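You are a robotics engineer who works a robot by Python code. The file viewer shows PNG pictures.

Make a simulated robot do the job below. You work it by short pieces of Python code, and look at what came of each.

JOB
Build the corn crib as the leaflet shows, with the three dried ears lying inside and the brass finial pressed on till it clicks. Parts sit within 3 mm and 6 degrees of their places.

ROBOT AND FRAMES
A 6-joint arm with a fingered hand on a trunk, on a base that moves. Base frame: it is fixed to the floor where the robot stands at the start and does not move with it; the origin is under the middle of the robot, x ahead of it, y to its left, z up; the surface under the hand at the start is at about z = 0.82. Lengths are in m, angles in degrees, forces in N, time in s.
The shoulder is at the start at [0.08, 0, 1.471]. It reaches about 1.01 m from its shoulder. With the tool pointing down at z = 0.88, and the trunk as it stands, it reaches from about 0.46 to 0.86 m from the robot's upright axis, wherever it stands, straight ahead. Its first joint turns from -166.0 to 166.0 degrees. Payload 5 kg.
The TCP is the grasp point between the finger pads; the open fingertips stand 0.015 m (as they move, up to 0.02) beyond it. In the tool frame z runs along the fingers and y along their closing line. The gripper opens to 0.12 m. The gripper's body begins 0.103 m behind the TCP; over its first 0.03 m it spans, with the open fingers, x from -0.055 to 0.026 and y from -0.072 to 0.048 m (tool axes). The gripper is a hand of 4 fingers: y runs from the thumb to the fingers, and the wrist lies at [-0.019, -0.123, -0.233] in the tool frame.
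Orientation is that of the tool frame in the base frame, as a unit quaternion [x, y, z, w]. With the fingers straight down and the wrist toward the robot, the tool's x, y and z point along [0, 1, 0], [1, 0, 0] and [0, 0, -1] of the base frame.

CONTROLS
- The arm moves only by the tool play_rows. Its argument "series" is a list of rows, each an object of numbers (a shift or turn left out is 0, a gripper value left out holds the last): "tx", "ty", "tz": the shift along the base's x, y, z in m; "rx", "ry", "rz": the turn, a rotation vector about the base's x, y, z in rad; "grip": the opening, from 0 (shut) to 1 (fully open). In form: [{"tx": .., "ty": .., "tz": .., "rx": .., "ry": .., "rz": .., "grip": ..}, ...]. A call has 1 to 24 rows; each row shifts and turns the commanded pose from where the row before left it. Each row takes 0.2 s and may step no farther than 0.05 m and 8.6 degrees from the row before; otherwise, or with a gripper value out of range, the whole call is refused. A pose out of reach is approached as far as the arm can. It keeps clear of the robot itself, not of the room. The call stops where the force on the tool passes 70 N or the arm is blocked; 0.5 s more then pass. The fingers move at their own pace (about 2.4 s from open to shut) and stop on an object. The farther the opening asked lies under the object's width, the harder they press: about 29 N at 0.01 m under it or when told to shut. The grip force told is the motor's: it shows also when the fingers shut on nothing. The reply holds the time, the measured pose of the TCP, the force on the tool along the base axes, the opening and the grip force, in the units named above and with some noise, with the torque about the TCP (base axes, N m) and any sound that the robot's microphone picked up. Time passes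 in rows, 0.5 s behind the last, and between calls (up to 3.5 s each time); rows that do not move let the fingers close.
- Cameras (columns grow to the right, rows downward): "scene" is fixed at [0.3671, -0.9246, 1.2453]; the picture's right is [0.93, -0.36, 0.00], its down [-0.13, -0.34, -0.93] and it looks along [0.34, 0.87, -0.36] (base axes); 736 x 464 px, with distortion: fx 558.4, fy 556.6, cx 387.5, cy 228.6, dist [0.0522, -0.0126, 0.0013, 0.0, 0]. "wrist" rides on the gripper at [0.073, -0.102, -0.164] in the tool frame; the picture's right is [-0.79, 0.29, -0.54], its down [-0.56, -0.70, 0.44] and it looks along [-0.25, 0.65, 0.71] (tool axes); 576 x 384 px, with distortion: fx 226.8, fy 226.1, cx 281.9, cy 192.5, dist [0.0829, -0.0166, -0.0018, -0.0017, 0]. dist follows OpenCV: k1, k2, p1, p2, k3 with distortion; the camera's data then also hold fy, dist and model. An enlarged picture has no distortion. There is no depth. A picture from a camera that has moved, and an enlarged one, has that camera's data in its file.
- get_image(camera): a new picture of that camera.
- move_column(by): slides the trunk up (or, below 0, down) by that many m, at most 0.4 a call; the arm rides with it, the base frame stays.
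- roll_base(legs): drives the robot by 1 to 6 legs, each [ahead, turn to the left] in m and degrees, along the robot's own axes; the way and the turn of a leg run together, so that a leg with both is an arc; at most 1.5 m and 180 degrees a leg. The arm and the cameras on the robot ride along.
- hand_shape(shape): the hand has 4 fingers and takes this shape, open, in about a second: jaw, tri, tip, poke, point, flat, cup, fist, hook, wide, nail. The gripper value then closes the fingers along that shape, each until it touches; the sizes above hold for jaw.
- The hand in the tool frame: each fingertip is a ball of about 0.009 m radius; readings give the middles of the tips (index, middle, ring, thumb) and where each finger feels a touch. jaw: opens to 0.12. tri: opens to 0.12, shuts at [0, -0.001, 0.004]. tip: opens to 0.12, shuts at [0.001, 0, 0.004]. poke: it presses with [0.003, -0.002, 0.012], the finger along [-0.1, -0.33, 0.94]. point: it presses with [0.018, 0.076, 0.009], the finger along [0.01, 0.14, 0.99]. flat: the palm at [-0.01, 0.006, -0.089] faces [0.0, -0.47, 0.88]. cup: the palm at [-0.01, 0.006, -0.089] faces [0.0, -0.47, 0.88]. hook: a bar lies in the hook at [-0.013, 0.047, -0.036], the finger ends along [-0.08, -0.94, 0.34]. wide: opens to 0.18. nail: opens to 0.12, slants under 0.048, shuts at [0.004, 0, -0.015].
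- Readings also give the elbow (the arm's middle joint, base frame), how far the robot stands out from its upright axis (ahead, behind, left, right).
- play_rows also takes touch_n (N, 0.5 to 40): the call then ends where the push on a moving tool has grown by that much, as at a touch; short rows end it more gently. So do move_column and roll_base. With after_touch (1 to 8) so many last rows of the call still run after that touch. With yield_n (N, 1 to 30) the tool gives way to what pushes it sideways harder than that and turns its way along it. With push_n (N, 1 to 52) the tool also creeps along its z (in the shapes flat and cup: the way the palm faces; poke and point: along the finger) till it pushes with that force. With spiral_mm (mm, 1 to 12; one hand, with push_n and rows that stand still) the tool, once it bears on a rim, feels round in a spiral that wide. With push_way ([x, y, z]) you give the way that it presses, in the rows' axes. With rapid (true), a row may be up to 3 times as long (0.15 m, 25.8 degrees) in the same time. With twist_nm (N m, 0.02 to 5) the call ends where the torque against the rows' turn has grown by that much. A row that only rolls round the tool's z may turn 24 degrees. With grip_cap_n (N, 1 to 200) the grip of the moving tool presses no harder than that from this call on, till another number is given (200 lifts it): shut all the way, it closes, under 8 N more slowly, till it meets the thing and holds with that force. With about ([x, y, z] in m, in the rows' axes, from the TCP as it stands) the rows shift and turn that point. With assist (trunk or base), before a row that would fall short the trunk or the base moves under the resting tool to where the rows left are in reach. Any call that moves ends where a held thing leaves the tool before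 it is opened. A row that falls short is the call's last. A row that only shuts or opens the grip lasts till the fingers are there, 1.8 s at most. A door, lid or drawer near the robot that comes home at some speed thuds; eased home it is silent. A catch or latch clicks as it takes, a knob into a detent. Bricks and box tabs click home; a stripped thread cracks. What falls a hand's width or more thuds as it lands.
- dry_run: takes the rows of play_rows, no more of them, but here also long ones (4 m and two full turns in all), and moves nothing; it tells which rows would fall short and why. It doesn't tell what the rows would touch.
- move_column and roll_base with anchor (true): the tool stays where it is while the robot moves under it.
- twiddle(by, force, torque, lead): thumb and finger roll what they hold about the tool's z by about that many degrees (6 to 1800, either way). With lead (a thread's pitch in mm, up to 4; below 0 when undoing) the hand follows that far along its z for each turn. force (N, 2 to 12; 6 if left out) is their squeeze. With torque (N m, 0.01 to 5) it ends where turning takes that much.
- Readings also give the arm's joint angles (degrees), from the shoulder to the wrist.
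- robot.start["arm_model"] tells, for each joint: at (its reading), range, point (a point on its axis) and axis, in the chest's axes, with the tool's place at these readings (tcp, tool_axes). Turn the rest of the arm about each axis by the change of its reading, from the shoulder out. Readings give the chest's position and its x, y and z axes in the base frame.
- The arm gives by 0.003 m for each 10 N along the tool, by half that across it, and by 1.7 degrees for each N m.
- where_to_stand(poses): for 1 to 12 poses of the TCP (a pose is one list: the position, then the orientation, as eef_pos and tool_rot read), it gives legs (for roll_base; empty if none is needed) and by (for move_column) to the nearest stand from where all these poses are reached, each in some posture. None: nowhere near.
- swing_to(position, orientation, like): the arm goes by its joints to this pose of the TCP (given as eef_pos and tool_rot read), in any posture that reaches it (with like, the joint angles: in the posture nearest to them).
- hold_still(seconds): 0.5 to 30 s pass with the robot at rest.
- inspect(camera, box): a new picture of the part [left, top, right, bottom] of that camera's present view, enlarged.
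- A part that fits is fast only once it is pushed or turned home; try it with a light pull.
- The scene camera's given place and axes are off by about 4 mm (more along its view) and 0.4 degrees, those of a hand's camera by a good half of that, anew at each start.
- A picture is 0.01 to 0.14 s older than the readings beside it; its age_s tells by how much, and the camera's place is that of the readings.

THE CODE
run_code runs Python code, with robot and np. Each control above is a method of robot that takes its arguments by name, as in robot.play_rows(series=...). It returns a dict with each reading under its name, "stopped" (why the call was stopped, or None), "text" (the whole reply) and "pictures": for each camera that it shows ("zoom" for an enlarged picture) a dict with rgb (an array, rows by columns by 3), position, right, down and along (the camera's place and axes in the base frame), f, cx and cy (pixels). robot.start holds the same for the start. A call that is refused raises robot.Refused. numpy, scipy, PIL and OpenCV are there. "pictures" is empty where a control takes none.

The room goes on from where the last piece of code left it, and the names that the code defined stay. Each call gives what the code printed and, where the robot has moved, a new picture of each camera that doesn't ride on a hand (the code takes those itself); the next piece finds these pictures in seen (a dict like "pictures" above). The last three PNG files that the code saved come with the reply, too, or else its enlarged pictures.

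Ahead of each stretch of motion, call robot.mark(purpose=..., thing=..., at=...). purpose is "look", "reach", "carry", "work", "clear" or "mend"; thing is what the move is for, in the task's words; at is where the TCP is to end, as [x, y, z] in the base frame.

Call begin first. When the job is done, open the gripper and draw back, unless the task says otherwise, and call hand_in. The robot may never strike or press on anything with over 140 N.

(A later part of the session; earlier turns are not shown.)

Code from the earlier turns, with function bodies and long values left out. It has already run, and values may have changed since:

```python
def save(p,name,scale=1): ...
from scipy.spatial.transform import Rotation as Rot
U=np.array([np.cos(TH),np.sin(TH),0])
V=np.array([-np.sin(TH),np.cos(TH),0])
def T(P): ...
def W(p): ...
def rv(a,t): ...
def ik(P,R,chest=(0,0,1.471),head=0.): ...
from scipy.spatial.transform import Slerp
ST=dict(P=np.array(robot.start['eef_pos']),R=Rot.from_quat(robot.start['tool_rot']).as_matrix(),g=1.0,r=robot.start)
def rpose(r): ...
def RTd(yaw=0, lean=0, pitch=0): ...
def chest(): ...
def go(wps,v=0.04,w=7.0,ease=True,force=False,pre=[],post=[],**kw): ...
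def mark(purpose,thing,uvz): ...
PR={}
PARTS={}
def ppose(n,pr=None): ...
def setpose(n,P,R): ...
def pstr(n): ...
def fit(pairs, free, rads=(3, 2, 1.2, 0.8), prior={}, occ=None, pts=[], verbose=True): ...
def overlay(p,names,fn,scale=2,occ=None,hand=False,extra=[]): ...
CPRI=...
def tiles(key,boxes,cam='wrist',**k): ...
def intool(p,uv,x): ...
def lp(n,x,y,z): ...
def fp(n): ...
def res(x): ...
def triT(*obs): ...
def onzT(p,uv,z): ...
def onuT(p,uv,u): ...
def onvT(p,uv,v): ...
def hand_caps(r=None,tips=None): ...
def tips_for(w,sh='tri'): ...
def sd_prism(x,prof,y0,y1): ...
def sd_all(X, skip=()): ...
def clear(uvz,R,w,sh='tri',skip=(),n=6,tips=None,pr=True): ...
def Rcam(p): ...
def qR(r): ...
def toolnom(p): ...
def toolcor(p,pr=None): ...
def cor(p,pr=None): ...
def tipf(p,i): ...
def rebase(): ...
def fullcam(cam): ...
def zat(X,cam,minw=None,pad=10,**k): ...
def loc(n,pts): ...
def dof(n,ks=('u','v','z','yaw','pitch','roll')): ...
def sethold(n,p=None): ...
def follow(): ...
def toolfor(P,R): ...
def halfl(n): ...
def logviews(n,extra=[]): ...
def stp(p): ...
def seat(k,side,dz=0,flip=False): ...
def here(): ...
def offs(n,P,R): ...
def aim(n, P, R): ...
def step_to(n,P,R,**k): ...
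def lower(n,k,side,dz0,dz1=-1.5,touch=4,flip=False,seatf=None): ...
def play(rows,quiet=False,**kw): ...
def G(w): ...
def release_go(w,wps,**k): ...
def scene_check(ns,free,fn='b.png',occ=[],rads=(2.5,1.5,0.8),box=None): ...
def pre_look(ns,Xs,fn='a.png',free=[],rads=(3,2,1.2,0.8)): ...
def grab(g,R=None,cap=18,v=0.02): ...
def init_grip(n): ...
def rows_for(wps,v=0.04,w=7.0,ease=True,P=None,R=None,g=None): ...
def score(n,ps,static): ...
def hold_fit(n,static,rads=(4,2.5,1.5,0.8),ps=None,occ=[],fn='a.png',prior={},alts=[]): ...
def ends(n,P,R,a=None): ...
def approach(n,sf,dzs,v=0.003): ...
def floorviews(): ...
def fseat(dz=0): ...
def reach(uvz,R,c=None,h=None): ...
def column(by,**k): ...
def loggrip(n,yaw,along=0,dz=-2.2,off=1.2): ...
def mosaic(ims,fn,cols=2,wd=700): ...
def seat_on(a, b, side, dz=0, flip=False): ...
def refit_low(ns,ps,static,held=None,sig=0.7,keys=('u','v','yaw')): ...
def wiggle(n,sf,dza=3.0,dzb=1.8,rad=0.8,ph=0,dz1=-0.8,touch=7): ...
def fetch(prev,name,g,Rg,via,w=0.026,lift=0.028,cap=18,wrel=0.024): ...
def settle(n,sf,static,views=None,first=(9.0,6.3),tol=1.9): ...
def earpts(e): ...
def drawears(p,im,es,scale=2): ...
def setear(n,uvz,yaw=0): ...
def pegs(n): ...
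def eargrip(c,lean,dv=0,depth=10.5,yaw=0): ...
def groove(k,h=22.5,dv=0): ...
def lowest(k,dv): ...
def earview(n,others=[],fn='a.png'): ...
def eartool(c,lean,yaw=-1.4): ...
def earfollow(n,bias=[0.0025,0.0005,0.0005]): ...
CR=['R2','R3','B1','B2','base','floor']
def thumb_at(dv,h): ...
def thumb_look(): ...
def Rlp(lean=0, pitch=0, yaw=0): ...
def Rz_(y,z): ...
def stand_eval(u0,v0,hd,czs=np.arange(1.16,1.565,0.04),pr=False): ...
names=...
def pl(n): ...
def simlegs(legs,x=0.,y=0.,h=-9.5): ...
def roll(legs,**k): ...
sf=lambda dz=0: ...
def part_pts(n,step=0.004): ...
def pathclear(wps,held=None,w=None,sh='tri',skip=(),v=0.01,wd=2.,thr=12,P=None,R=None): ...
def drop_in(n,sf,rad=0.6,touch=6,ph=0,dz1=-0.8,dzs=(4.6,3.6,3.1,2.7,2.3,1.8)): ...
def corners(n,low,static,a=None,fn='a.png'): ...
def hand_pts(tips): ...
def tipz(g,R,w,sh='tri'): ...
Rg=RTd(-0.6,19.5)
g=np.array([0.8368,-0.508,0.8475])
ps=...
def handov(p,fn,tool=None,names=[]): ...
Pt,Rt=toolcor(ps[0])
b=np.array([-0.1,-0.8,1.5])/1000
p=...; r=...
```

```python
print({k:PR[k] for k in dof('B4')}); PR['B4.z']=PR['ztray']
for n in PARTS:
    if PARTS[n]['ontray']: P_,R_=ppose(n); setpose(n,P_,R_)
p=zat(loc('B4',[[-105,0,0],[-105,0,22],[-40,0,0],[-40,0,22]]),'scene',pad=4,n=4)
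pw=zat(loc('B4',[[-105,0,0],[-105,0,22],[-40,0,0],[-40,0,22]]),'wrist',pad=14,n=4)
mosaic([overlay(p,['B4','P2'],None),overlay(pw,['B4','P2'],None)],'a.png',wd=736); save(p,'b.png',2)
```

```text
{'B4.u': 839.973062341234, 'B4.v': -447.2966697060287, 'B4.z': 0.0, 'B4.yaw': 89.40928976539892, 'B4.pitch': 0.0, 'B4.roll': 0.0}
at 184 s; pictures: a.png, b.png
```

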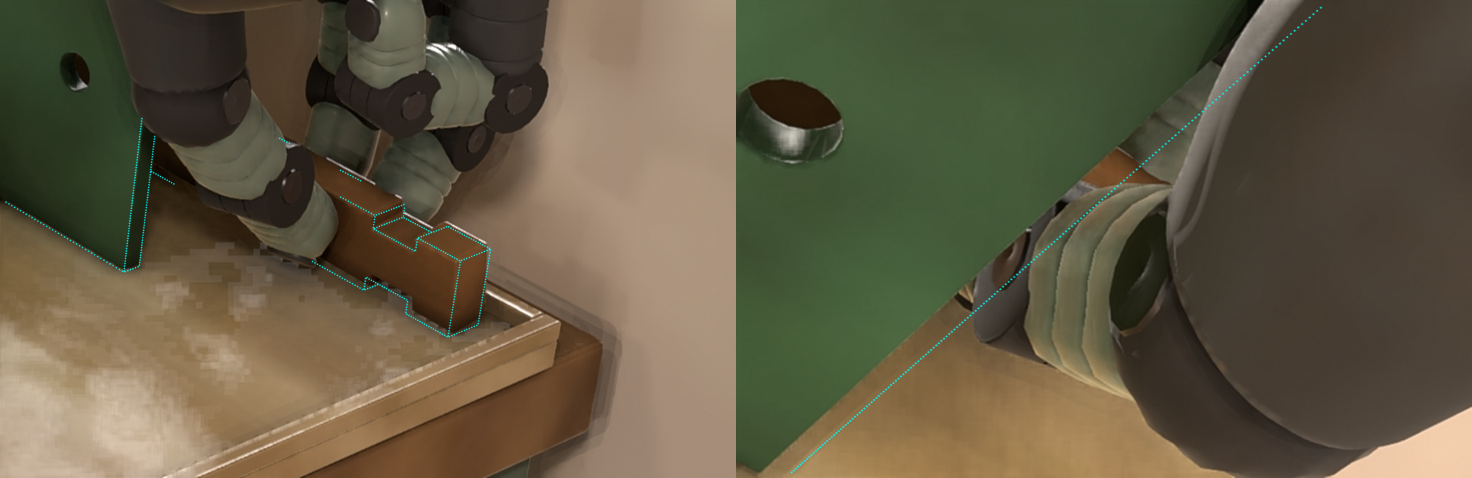

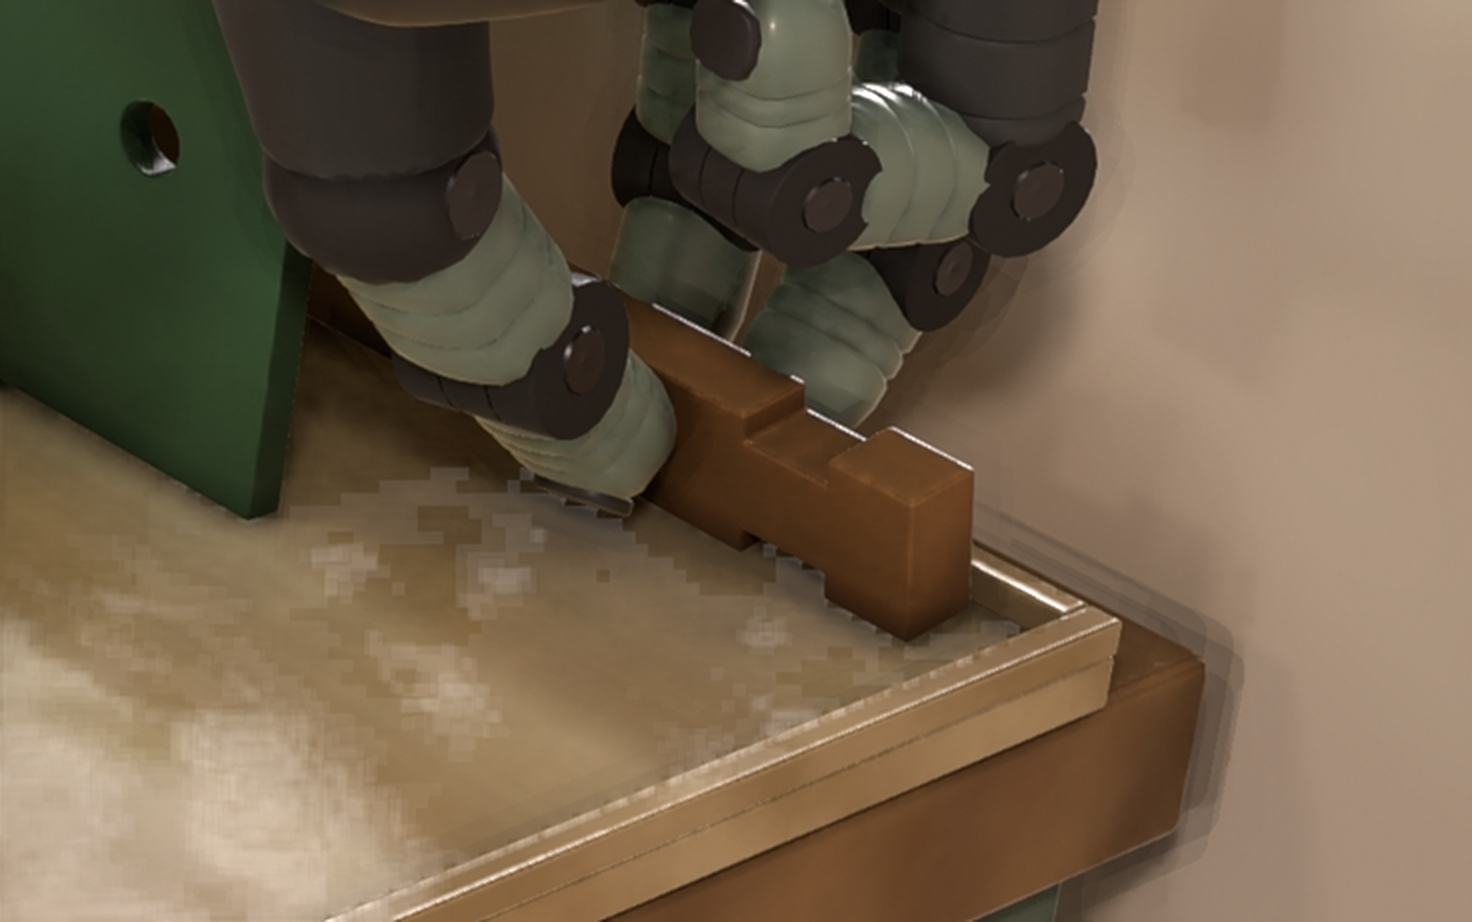

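```python
P0,R0=ppose('B4'); best=None
for rl in (6,10,14):
    e0=P0-U*0.0058; Rr_=rv(V,np.radians(-rl)); setpose('B4',e0+Rr_@(P0-e0)+U*0.001,Rr_@R0)
    fit([(p,['B4'])],dof('B4'),rads=(2,1.2,0.7),prior={k:(PR[k],s) for k,s in zip(dof('B4'),(2,0.7,1,1.5,0.7,6))},occ=['P2'],verbose=False); s=score('B4',[p],['P2']); print(s,pstr('B4'))
    if best is None or s>best[0]: best=(s,ppose('B4'))
setpose('B4',*best[1]); overlay(p,['B4','P2'],'a.png'); sethold('B4')
h=here()
wps=[(h+[-0.002,0,0.012],None,None,0.008),(h+[-0.006,-0.022,0.035],None,None,0.02),(h+[-0.010,-0.035,0.09],None,None,0.03),(h+[-0.03,-0.035,0.125],None,None,0.03)]
pathclear(wps,'B4',0.008,v=0.004)
```

```text
0.87 B4 u 843.33 v -447.07 z 828.94 yaw 88.99 pitch -0.04 roll -11.05
0.85 B4 u 843.16 v -447.13 z 829.12 yaw 89.03 pitch -0.10 roll -11.10
0.86 B4 u 842.96 v -447.20 z 829.31 yaw 89.09 pitch -0.16 roll -11.19
in hand [59.4391 -1.2325 18.9074] [-171.68   -0.33    0.51]
hand {'trayf': (2.6, 'tn', [836, -507, 850]), 'rimB': (3.5, 'in', [836, -507, 850]), 'P2': (5.9, 't0', [836, -507, 850]), 'table': (6.6, 'tn', [836, -507, 850]), 'wall': (7.6, 'm1', [836, -507, 850])}
part {'table': (6.8, [836, -507, 850]), 'trayf': (2.8, [836, -507, 850]), 'rimB': (2.1, [836, -507, 850]), 'rimR': (11.2, [836, -507, 850])}
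reach -26
at 184 s; pictures: a.png
```

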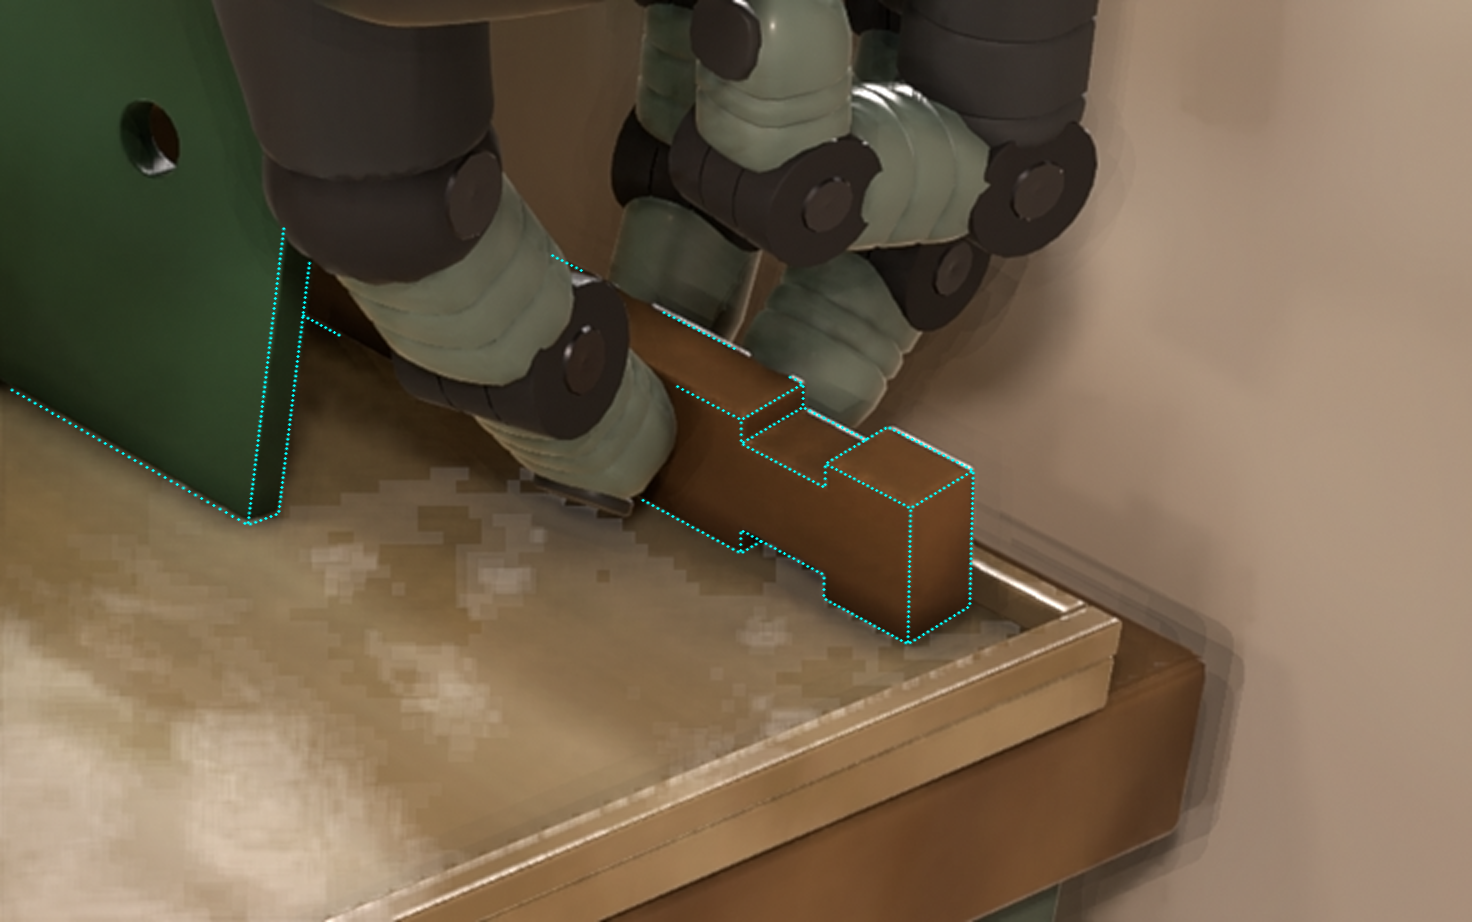

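```python
print(r['joint angles'],r['chest position'])
rows,poses=rows_for(wps,0.04,7)
for P,R,_ in poses:
    print(np.round(T(P),3),[np.round(s).astype(int).tolist() for s in ik(P,R,*chest())])
print(robot.dry_run(series=rows)['text'])
```

```text
[25.5, 44.1, 0.0, 31.9, 48.8, -33.4, -61.1] [0.0508, -0.1936, 1.4107]
[ 0.836 -0.507  0.849] [[25, 44, 0, 33, -128, -141, -110], [25, 44, 0, 33, 52, 141, 70]]
[ 0.835 -0.507  0.857] [[25, 42, 0, 37, -131, -140, -113], [25, 42, 0, 37, 49, 140, 67]]
[ 0.833 -0.519  0.87 ] [[26, 42, 0, 39, -132, -137, -114], [26, 42, 0, 39, 48, 137, 66]]
[ 0.83  -0.531  0.887] [[27, 42, 0, 42, -134, -135, -116], [27, 42, 0, 42, 46, 135, 64]]
[ 0.828 -0.537  0.915] [[28, 42, 0, 48, -137, -131, -121], [28, 42, 0, 48, 43, 131, 59]]
[ 0.823 -0.542  0.942] [[29, 41, 0, 54, -139, -126, -125], [29, 41, 0, 54, 41, 126, 55]]
[ 0.812 -0.542  0.962] [[29, 39, 0, 61, -141, -122, -128], [29, 39, 0, 61, 39, 122, 52]]
[ 0.807 -0.542  0.971] [[29, 39, 0, 63, -142, -120, -129], [29, 39, 0, 63, 38, 120, 51]]
every row is in reach
fingertips at the last pose, as now bent (base frame): [[0.9, -0.387, 0.974], [0.903, -0.41, 0.974], [0.86, -0.438, 1.043], [0.876, -0.401, 0.967]]
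at 184 s; pictures: scene
```

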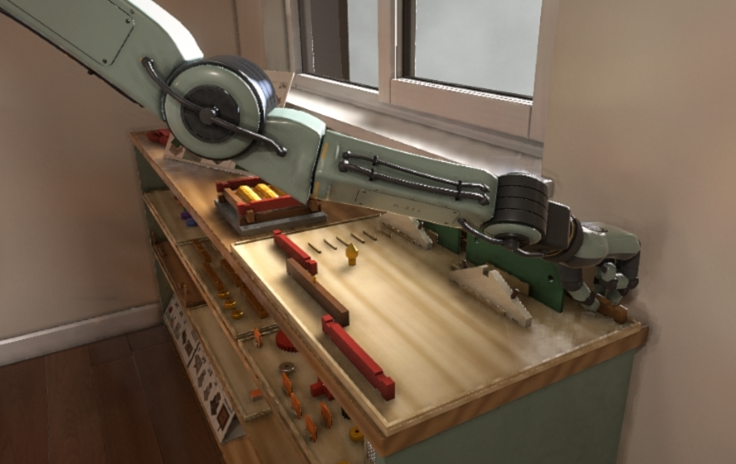

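```python
am=robot.start['arm_model']; ta=np.array(am['tool_axes']); 
for cand in (ta,ta.T):
    R0=cand; s=ik(*rpose(r),*chest()); print(np.round(s[0],1))
best=min((ta,ta.T),key=lambda c:np.abs(c-Rot.from_quat(robot.start['tool_rot']).as_matrix()).sum()); R0=best; R0_KEEP=best.copy()
import types,builtins
used=set()
for k,f in list(globals().items()):
    if isinstance(f,types.FunctionType):
        def names(co):
            o=set(co.co_names)
            for c in co.co_consts:
                if isinstance(c,types.CodeType): o|=names(c)
            return o
        used|={n for n in names(f.__code__) if n in globals() and not callable(globals()[n]) and not isinstance(globals()[n],types.ModuleType)}
print(sorted(used)); print(ta, np.round(ik(*rpose(r),*chest())[0],1))
```

```text
[ 25.2  44.6   0.   31.1  49.2 -33.4 -61.5]
[ 25.2  44.6   0.   31.1  49.3 -33.2 -61.7]
['AA', 'AL', 'AP', 'BOX', 'CAPS', 'CN', 'CPRI', 'CR', 'EAR', 'EH', 'HELD', 'L1', 'L2', 'LOG', 'NZ', 'PARTS', 'PC0', 'PICS', 'POSES', 'PR', 'PROF', 'QR', 'R0', 'RC0', 'RT', 'Rn', 'S', 'SC0', 'SH', 'ST', 'TH', 'U', 'V', 'WK', 'WR', 'ZZ', 'a1_0', 'a2_0', 'az0', 'free', 'p0', 'q0', 'r_', 'robot', 'src', 'tips', 'x']
[[ 0.0012  1.      0.0014]
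 [ 1.     -0.0012 -0.0008]
 [-0.0008  0.0014 -1.    ]] [ 25.2  44.6   0.   31.1  49.2 -33.4 -61.5]
at 184 s; pictures: none, as the robot has not moved
```

```python
sf=lambda dz=0: seat_on('R3','R2',-1,dz)
mark('carry','brown log',toolfor(*sf(0))[0])
wps=[(h+[-0.002,0,0.012],None,None,0.008),(h+[-0.006,-0.022,0.035],None,None,0.02),(h+[-0.010,-0.035,0.09],None,None,0.03),(h+[-0.014,-0.035,0.118],None,None,0.03)]
r=go(wps); follow()
alts=[]
Pt,Rt=rpose(r); Pc,Rc=ppose('B4')
for a in (2,4,7):
    dR=rv(U,np.radians(-a)); alts.append((Pt+dR@(Pc-Pt),dR@Rc))
ps=hold_fit('B4',[],occ=['P2'],alts=alts)
```

```text
t 186.5 uvz [ 0.8239 -0.5416  0.9641] err [1.  0.6 0.1] [0.18 0.13 0.18] F [ 0.7  0.2 -0.2] M [-0.04 -0.01  0.05] w 0.0135 gf 17.8 
    touch: [[0.0107, 0.0075, 0.0034], [-0.012, 0.0078, 0.0032], -, [0.0012, -0.0037, 0.0025]]
score (np.float64(0.92), np.float64(0.94)) B4 u 833.08 v -480.04 z 944.77 yaw 88.79 pitch 0.40 roll -9.48 | stop [ 0.3 -0.5  1.1 -0.   0.   0.1] true-cmd [1.3 0.1 1.2]
in hand [62.1092  1.1297 22.1521] [-170.13   -0.73    0.61]
at 187 s; pictures: scene, a.png
```

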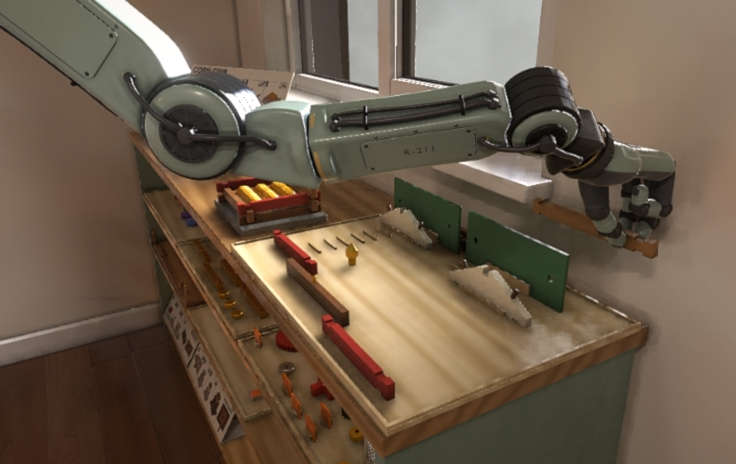

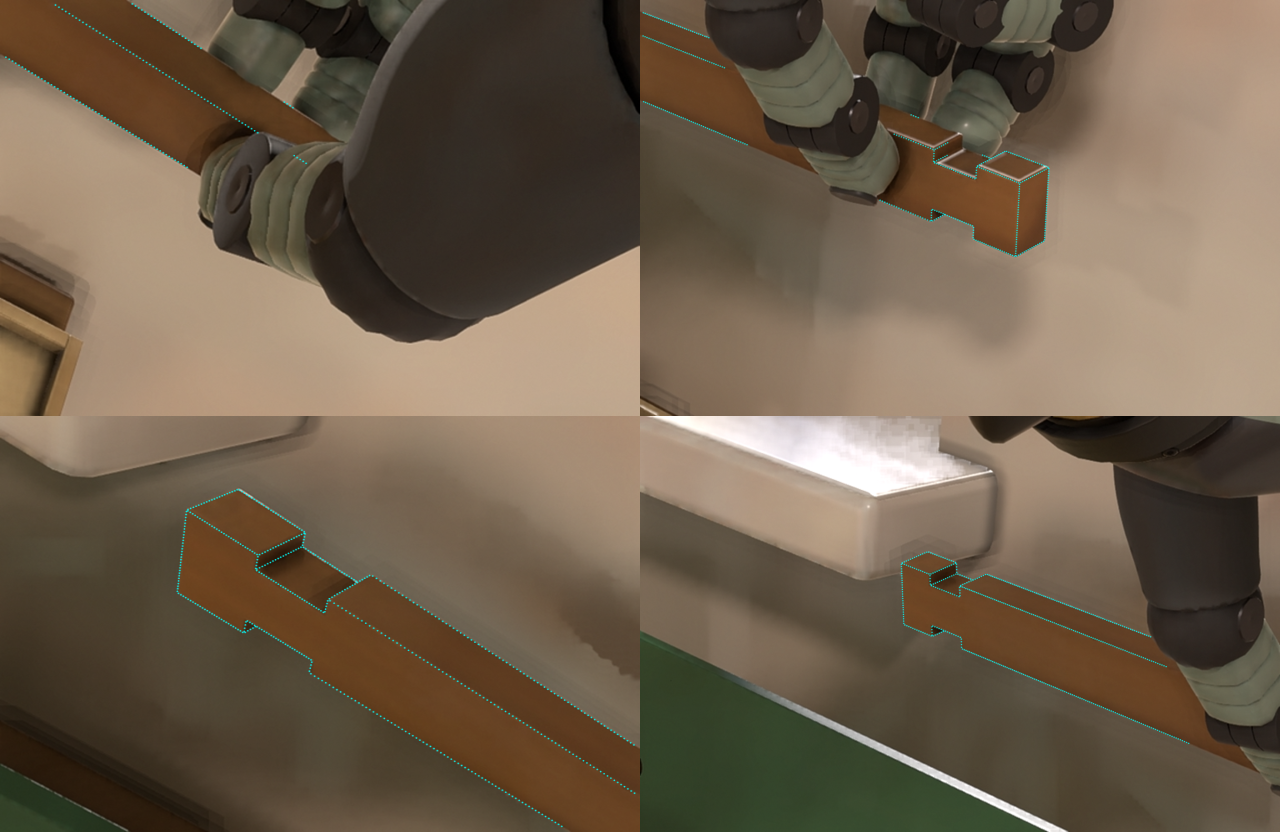

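```python
pq=[zat(loc('B5',[[-105,-10,0],[-50,10,22]]),'wrist',minw=120,n=3),zat(loc('P2',[[-110,0,46],[-40,0,0]]),'wrist',minw=200),zat(loc('G2',[[-88,0,0],[0,0,50]]),'wrist',minw=200)]
pq=[x for x in pq if x]; sk=stp(pq[0]); fit([(x,['B5','P2','G2']) for x in pq],sk+['B5.u','B5.v'],rads=(3,2,1),prior={**{k:CPRI[k] for k in sk},'B5.u':(PR['B5.u'],2),'B5.v':(PR['B5.v'],2)},occ=['B4']); print(pstr('B5'))
mosaic([overlay(x,['B5','P2','G2'],None) for x in pq],'b.png')
tp,tR=toolfor(*sf(0)); print(tp,T(tR[:,1]),reach(tp,tR)); clear(tp,tR,0.0072,skip=('B4',)); clear(tp,tR,0.024,skip=('B4',))
bias=np.array([3.2,1.0,1.6])/1000
tp,tR=toolfor(*sf(12)); tp=tp-bias; h=here(); Rm=Slerp([0,1],Rot.from_matrix([ST['R'],tR]))
wps=[(h+[-0.05,0.0,0.004],None,None,0.035),([0.70,-0.46,0.968],Rm(0.2).as_matrix()),([0.53,-0.06,0.955],Rm(0.9).as_matrix()),(tp+[0,-0.03,0.03],tR,None,0.04),(tp,tR,None,0.02)]
pathclear(wps,'B4',0.008,thr=20)
```

```text
fit n=457 med|res| 0.09 mm B5.u=813.60(2.00) B5.v=-310.56(2.00)
B5 u 813.60 v -310.56 z 827.82 yaw 90.00 pitch 0.00 roll 0.00
[0.5047 0.106  0.8967] [ 0.9851 -0.0162  0.1715] (33, [-55, 2, 111, -35, -81, 47])
[504.7 106.  896.7] [(2.1, 'R3', 'mn'), (13.0, 'E3', 'in'), (13.5, 'B1', 'in'), (26.9, 'base', 'tn'), (28.7, 'floor', 'in'), (41.5, 'E2', 'i2')]
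[504.7 106.  896.7] [(2.4, 'R3', 'mn'), (9.7, 'E3', 'in'), (17.3, 'B1', 't3'), (26.6, 'base', 'tn'), (30.5, 'floor', 'in'), (35.6, 'E2', 'in')]
hand {'R3': (9.6, 'mn', [502, 105, 907])}
part {'R2': (2.9, [502, 105, 907]), 'R3': (2.8, [502, 105, 907]), 'B1': (16.4, [502, 105, 907])}
reach 16
at 187 s; pictures: b.png
```

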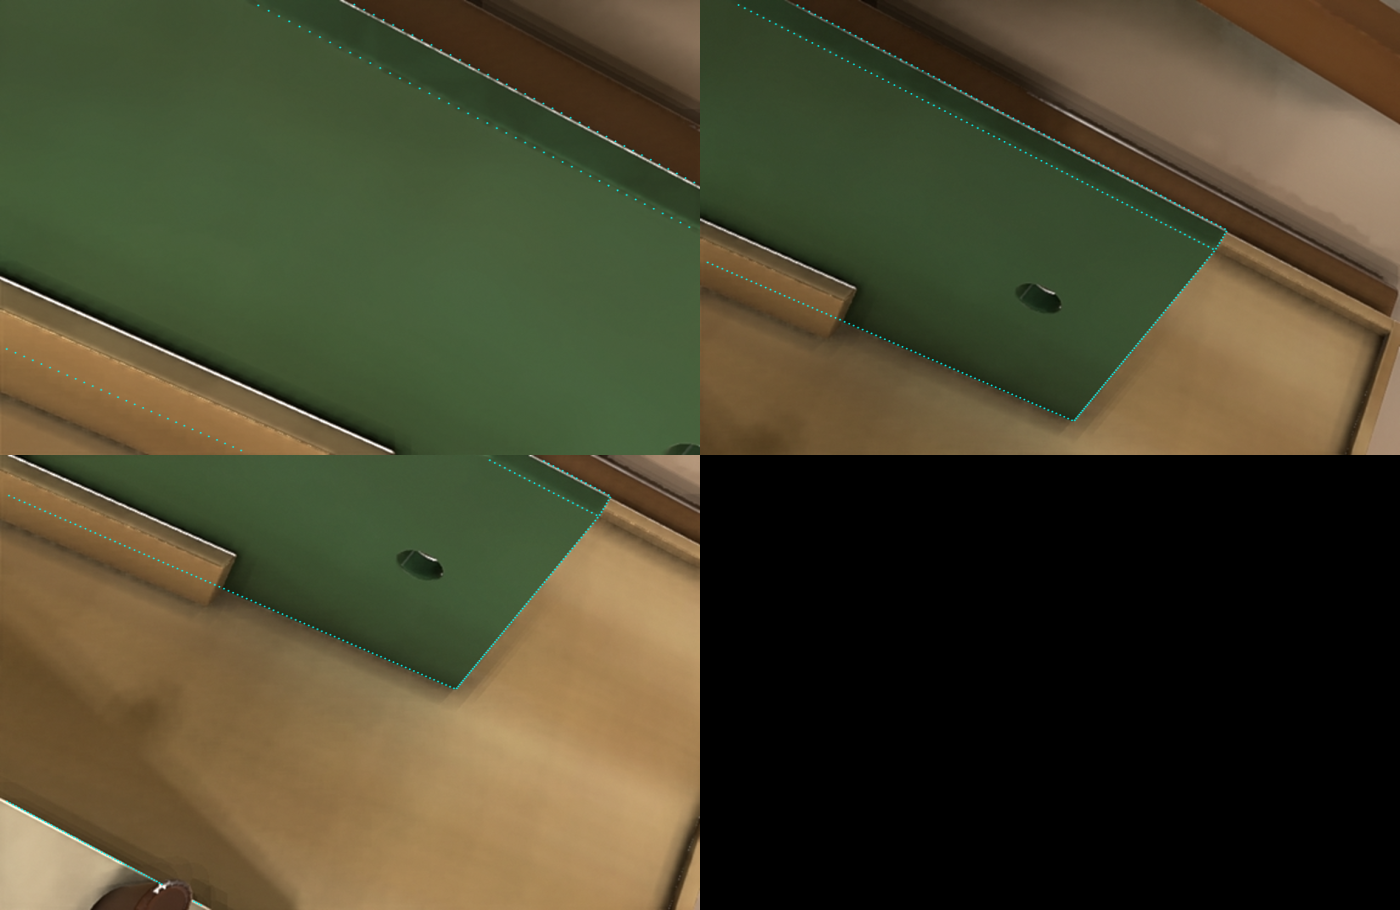

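```python
tp=tp+[0,0,0.002]; wps[-1]=(tp,tR,None,0.02)
r=go(wps,v=0.045,w=7.5); follow()
ps=hold_fit('B4',CR); refit_low(['R2','R3','B3'],ps,['B1','B2','base','floor'],'B4'); e=ends('B4',*sf())
```

```text
t 191.2 uvz [0.5027 0.1054 0.9109] err [1.1 0.4 1.8] [ 0.01 -0.02  0.1 ] F [-0.6  0.1 -1.3] M [0.01 0.04 0.01] w 0.013 gf 18.3 
    touch: [[0.0112, 0.0078, 0.0033], [-0.0125, 0.0074, 0.0025], -, [0.0013, -0.0038, 0.0035]]
score (np.float64(0.85), np.float64(0.78)) B4 u 507.52 v 167.31 z 890.98 yaw 89.02 pitch 0.66 roll -0.32 | stop [ 1.   0.7  0.3 -0.1  0.1 -0.1] true-cmd [2.2 1.1 2.1]
in hand [61.0969 -0.5942 21.067 ] [-170.6    -1.23   -0.01]
   R2 u 580.72 v 251.90 z 861.83 yaw -1.16 pitch -0.06 roll -0.15
   R3 u 576.27 v 81.70 z 861.89 yaw -1.17 pitch -0.07 roll 0.37
   B3 u 646.09 v 164.48 z 876.47 yaw 88.83 pitch -0.26 roll -0.04
ends off [-2.21 -1.06 16.26] [-3.83 -1.04 14.31] roll -0.3
at 191 s; pictures: scene, a.png
```

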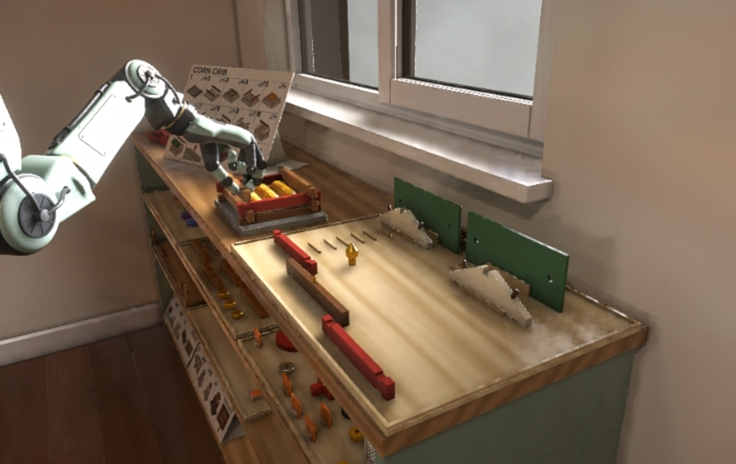

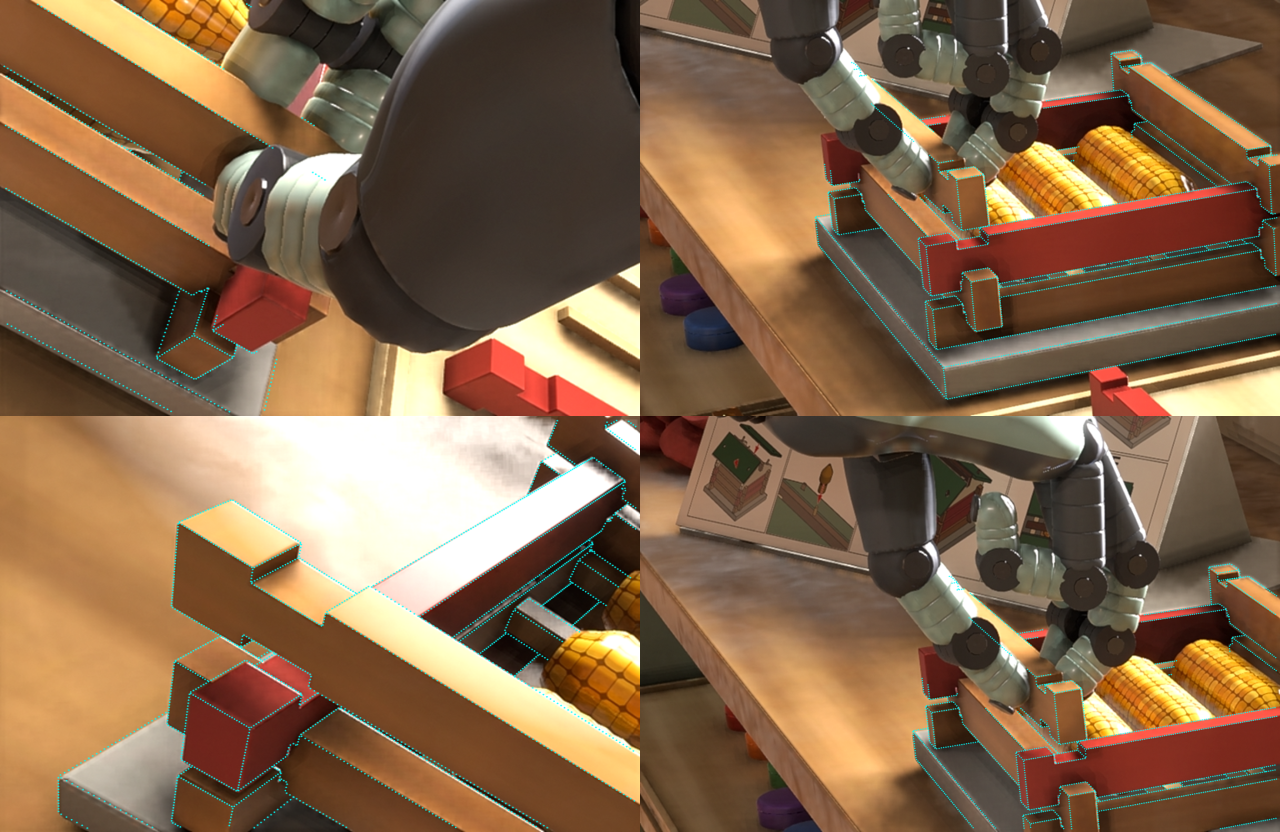

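```python
approach('B4',sf,(12,8.5,5.6),v=0.004); ps=hold_fit('B4',CR,rads=(3,2,1.2,0.8),fn=None); e=ends('B4',*sf())
def sink(n,sf,rad=0.55,ph=0,dzs=(4.4,3.7,3.2,2.8,2.4,1.8,1.0,0.1),**kw):
    P,R=ST['P'],ST['R']; rows=[]; wps=[]
    for i,dz in enumerate(dzs):
        Ps,Rs=sf(dz); a=ph+i*np.pi/2; wps.append(aim(n,Ps+W([np.cos(a),np.sin(a),0])*rad/1000*(0<i<5),Rs))
    for a in wps:
        rr,_=rows_for([a],v=0.01,ease=False,P=P,R=R); rows+=rr; P,R=W(a[0]),a[1]
    r=play(rows,**kw); follow(); return r
if abs(e[:,:2]).max()<1.8:
    sink('B4',sf); ps=hold_fit('B4',CR,rads=(2.5,1.5,0.8),alts=[sf(),sf(3.8)]); e=ends('B4',*sf())
```

```text
t 192.3 uvz [0.5053 0.1051 0.8999] err [ 1.2 -0.7  1.2] [-0.02  0.02  0.38] F [-0.3 -0.6 -0.6] M [-0.05 -0.03 -0.03] w 0.013 gf 18.5 
    touch: [[0.0101, 0.0084, 0.0033], [-0.0119, 0.0082, 0.0028], -, [0.0009, -0.004, 0.0033]]
score (np.float64(0.88), np.float64(0.79)) B4 u 510.29 v 167.07 z 880.24 yaw 88.73 pitch -0.03 roll -0.34 | stop [ 1.   0.8 -0.3 -0.   0.1 -0.1] true-cmd [2.2 0.  0.9]
in hand [60.7946 -0.7106 20.8436] [-170.87   -1.18   -0.14]
ends off [ 0.18 -1.09  4.43] [-0.5  -1.07  4.53] roll -0.3
t 194.0 uvz [0.5048 0.1086 0.8967] err [0.7 1.6 2.3] [ 0.18  0.09 -0.03] F [ 0.5  0.6 -0.8] M [-0.03  0.02 -0.01] w 0.0129 gf 18.3 
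    touch: [[0.0106, 0.0078, 0.0029], [-0.0124, 0.0082, 0.0025], -, [-0.0003, -0.0036, 0.0018]]
score (np.float64(0.97), np.float64(0.77)) B4 u 510.64 v 168.81 z 877.26 yaw 88.58 pitch -0.18 roll -0.15 | stop [ 1.9 -0.6 -0.4 -0.   0.  -0. ] true-cmd [2.6 0.9 1.9]
in hand [60.5091 -1.1394 20.5598] [-171.07   -1.12   -0.47]
ends off [0.3  0.66 1.25] [0.08 0.66 1.77] roll -0.2
at 194 s; pictures: scene, a.png
```

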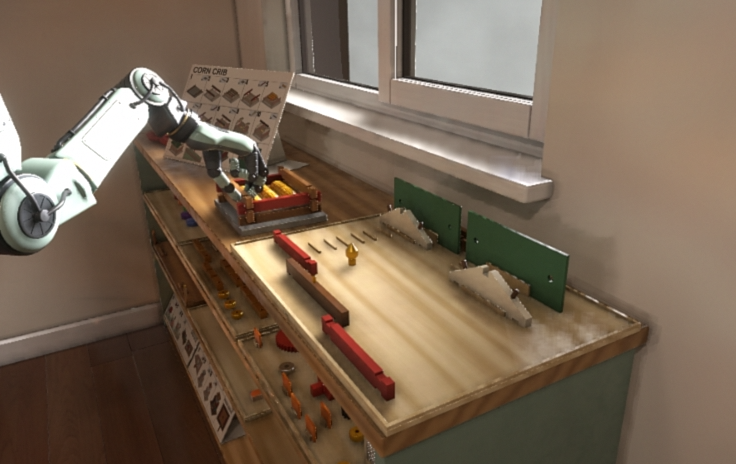

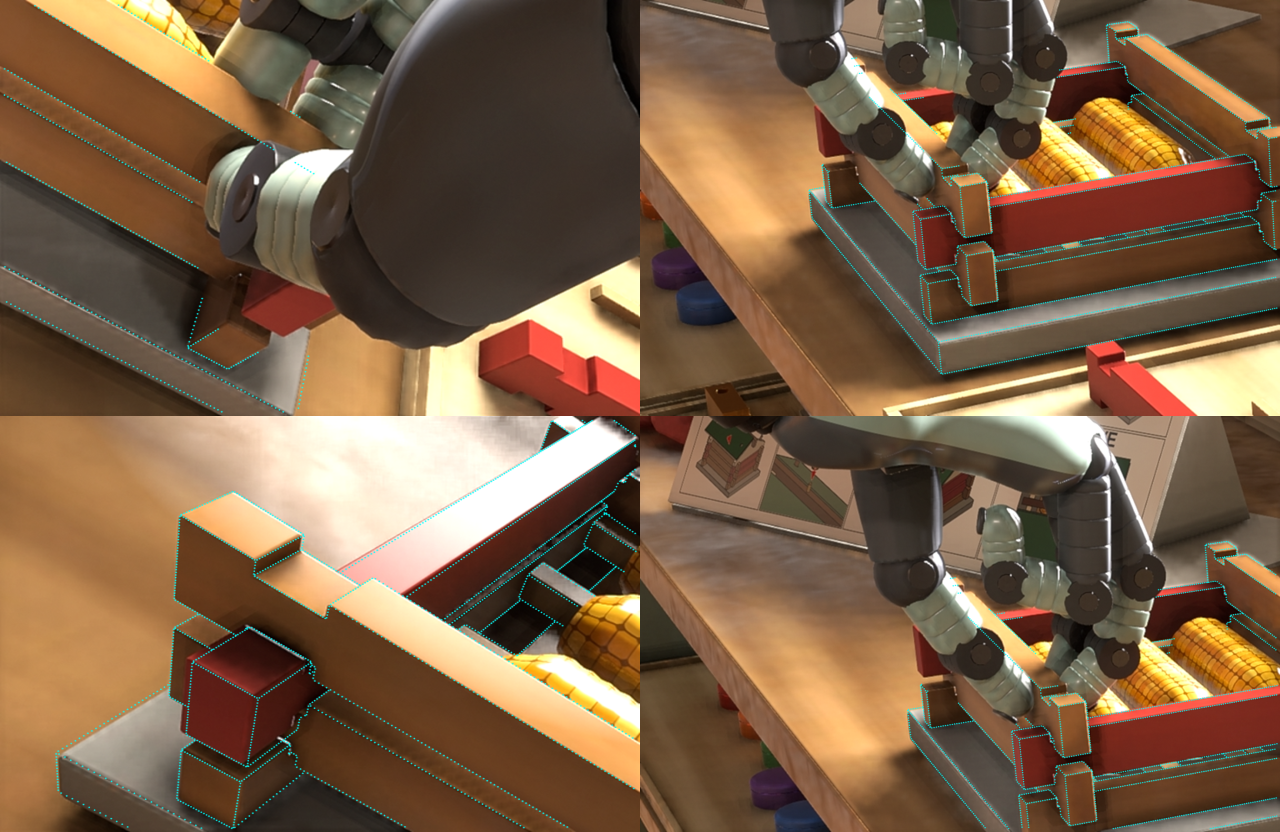

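```python
CR.append('B4')
h=here(); g,Rg=loggrip('R1',-90); bias=np.array([1.8,0.8,1.6])/1000
mark('clear','brown log',h+[0,0,0.028]); ST['g']=0.024/0.12
r=go([(h+[0,0,0.028],None)],v=0.025,pre=[dict(tz=-0.0013),G(0.024)]); setpose('B4',*sf())
mark('reach','red log',g)
wps=[([0.515,0.04,0.935],RTd(0,6),0.026),(g-bias+[0,0.02,0.05],Rg,None,0.04),(g-bias+[0,0,0.014],Rg,None,0.022)]
pathclear(wps,None,0.026)
r=go(wps,v=0.045,w=7.5)
ps=pre_look(['R1','B4','R3','B3','B1','base'],[loc('R1',[[45,0,0],[88,0,22]]),loc('R1',[[-88,0,0],[40,0,22]]),loc('R3',[[-88,0,-30],[-40,0,40]]),loc('R3',[[88,0,-30],[40,0,40]])])
scene_check(['B4','B3','R3','R2','B1','B2','base'],dof('B4',('u','v','z','yaw','pitch'))+dof('B3',('u','v','z','yaw','pitch'))); print(pstr('B4'),pstr('B3'))
```

```text
t 196.1 uvz [0.5049 0.1083 0.9229] err [0.8 1.3 1.8] [ 0.26  0.16 -0.03] F [-0.7  0.9 -0.2] M [0.01 0.01 0.01] w 0.0236 gf 0.1 
hand {'R1': (6.8, 'i3', [532, -96, 860])}
reach 24
t 198.1 uvz [ 0.5323 -0.0952  0.8619] err [0.1 0.8 2.4] [ 0.17  0.15 -0.07] F [ 0.8 -0.3  0.3] M [ 0.01 -0.03  0.02] w 0.025 gf 0.1 
fit n=1456 med|res| 0.18 mm 
   stop [ 1.07  0.15 -1.    0.28 -0.02 -0.06] true-cmd [1.19 0.91 1.35] [ 0.38  0.1  -0.11]
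fit n=561 med|res| 0.20 mm B4.u=509.86(0.71) B4.v=166.79(2.65) B4.z=876.55(0.81) B4.yaw=88.45(0.07) B4.pitch=-0.02(0.07) B3.u=646.09(3.00) B3.v=164.48(3.00) B3.z=876.47(3.00) B3.yaw=88.83(3.00) B3.pitch=-0.26(3.00)
B4 u 509.86 v 166.79 z 876.55 yaw 88.45 pitch -0.02 roll 0.00 B3 u 646.09 v 164.48 z 876.47 yaw 88.83 pitch -0.26 roll -0.04
at 198 s; pictures: scene, a.png, b.png
```

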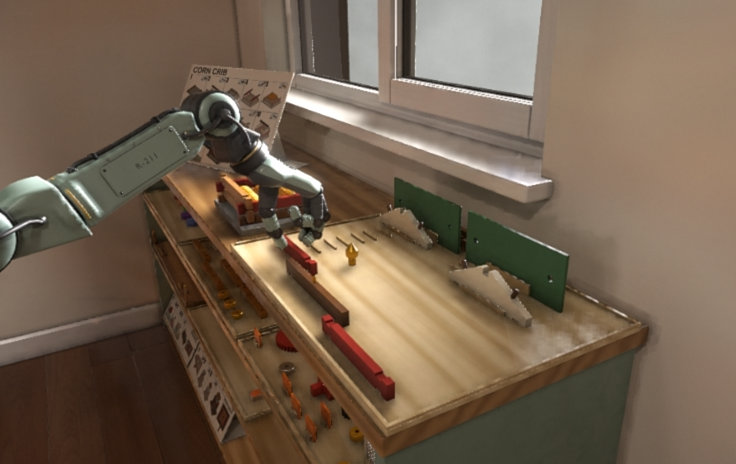

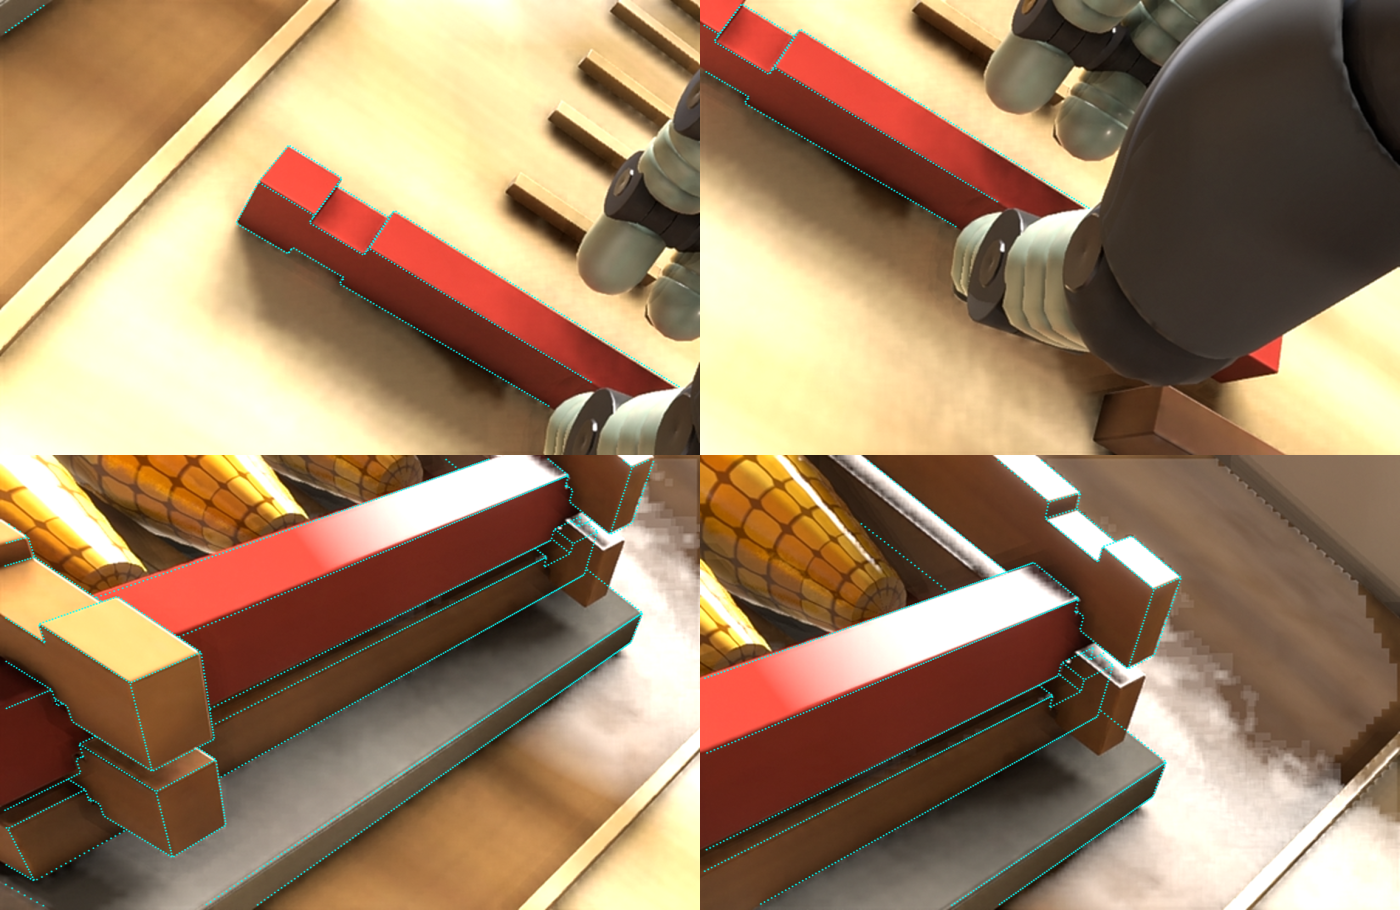

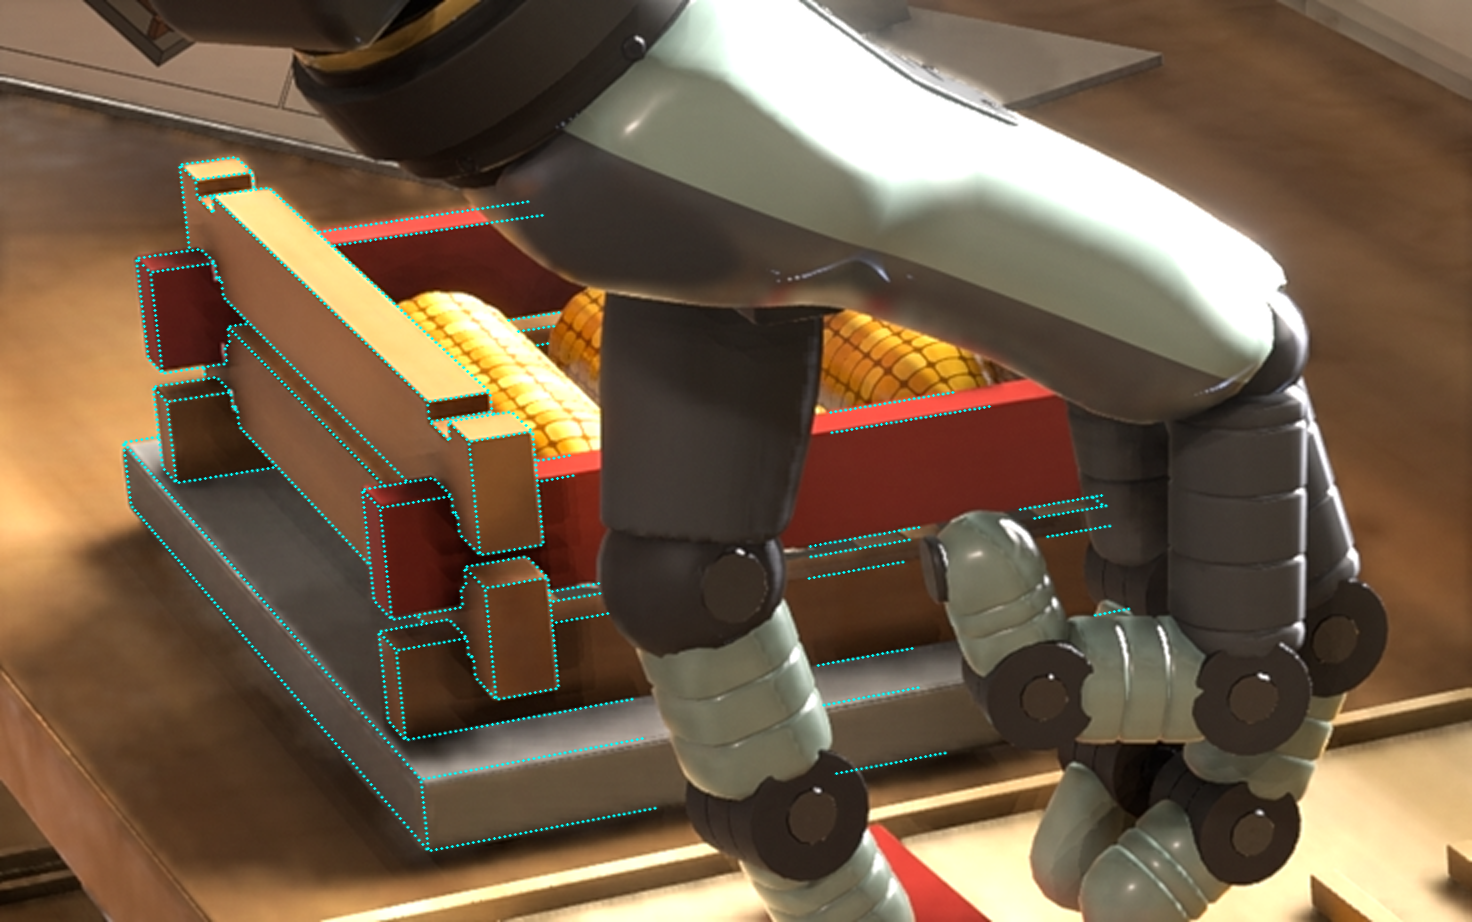

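```python
setpose('B4',*sf()); setpose('B3',*seat_on('R3','R2',1)); refit_low(['B4','B3'],ps[2:],['R3','B1','B2','base'])
b=np.array([1.2,0.9,1.4])/1000
r=go([(g-b+[0,0,0.004],Rg,None,0.01),(g-b,Rg,None,0.005)],post=[dict(grip=0.0),{},{}],grip_cap_n=18)
init_grip('R1'); PARTS['R1']['ontray']=False
ps=hold_fit('R1',[],fn=None)
sf=lambda dz=0: seat_on('B4','B3',1,dz,True)
tp,tR=toolfor(*sf(0)); print(tp,T(tR[:,1]),reach(tp,tR)); clear(tp,tR,0.024,skip=('R1',))
bias=np.array([2.8,1.2,1.8])/1000
tp,tR=toolfor(*sf(13)); tp=tp-bias; h=here(); Rm=Slerp([0,1],Rot.from_matrix([ST['R'],tR]))
wps=[(h+[0,0,0.015],None,None,0.015),(h+[0.008,0.01,0.07],Rm(0.12).as_matrix(),None,0.035),([0.56,0.04,0.955],Rm(0.55).as_matrix()),(tp+[0,-0.04,0.03],tR,None,0.04),(tp,tR,None,0.02)]
pathclear(wps,'R1',0.008)
```

```text
B4 u 510.35 v 168.23 z 875.75 yaw 88.42 pitch 0.00 roll 0.00
   B3 u 646.50 v 164.96 z 875.90 yaw 88.47 pitch 0.00 roll 0.00
t 200.7 uvz [ 0.5328 -0.0968  0.8477] err [ 0.1 -0.8  2. ] [ 0.01  0.16 -0.24] F [-0.3  0.   0.4] M [-0.   -0.02  0.02] w 0.0066 gf 17.7 
    touch: [[0.0115, 0.0058, 0.0052], [-0.0104, 0.0059, 0.0036], -, [-0.0006, -0.0067, 0.0032]]
pushed -1.4
score (np.float64(0.95), np.float64(0.9)) R1 u 532.52 v -95.98 z 828.10 yaw 92.90 pitch 0.30 roll 3.43 | stop [ 0.4  0.6  0.8  0.  -0.  -0. ] true-cmd [ 0.5 -0.1  2.8]
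in hand [ 0.1383 -0.7127 20.4207] [-176.67   -0.36   -2.54]
[0.581  0.2511 0.9102] [0.0682 0.996  0.0577] (35, [-38, 32, 72, 32, -80, -52])
[581.  251.1 910.2] [(17.2, 'R2', 't3'), (19.8, 'E2', 'tn'), (32.3, 'E3', 'tn'), (33.7, 'E1', 'tn'), (41.3, 'B3', 'm3'), (41.7, 'base', 'mn')]
hand {'trayf': (11.1, 'in', [533, -96, 856])}
part {'table': (10.9, [533, -96, 856]), 'trayf': (6.9, [533, -96, 856]), 'rimL': (11.9, [533, -96, 856]), 'B3': (3.6, [578, 250, 921]), 'B4': (3.7, [578, 250, 921])}
reach 23
at 201 s; pictures: scene, 1027_zoom.png, 1028_zoom.png, 1029_zoom.png
```

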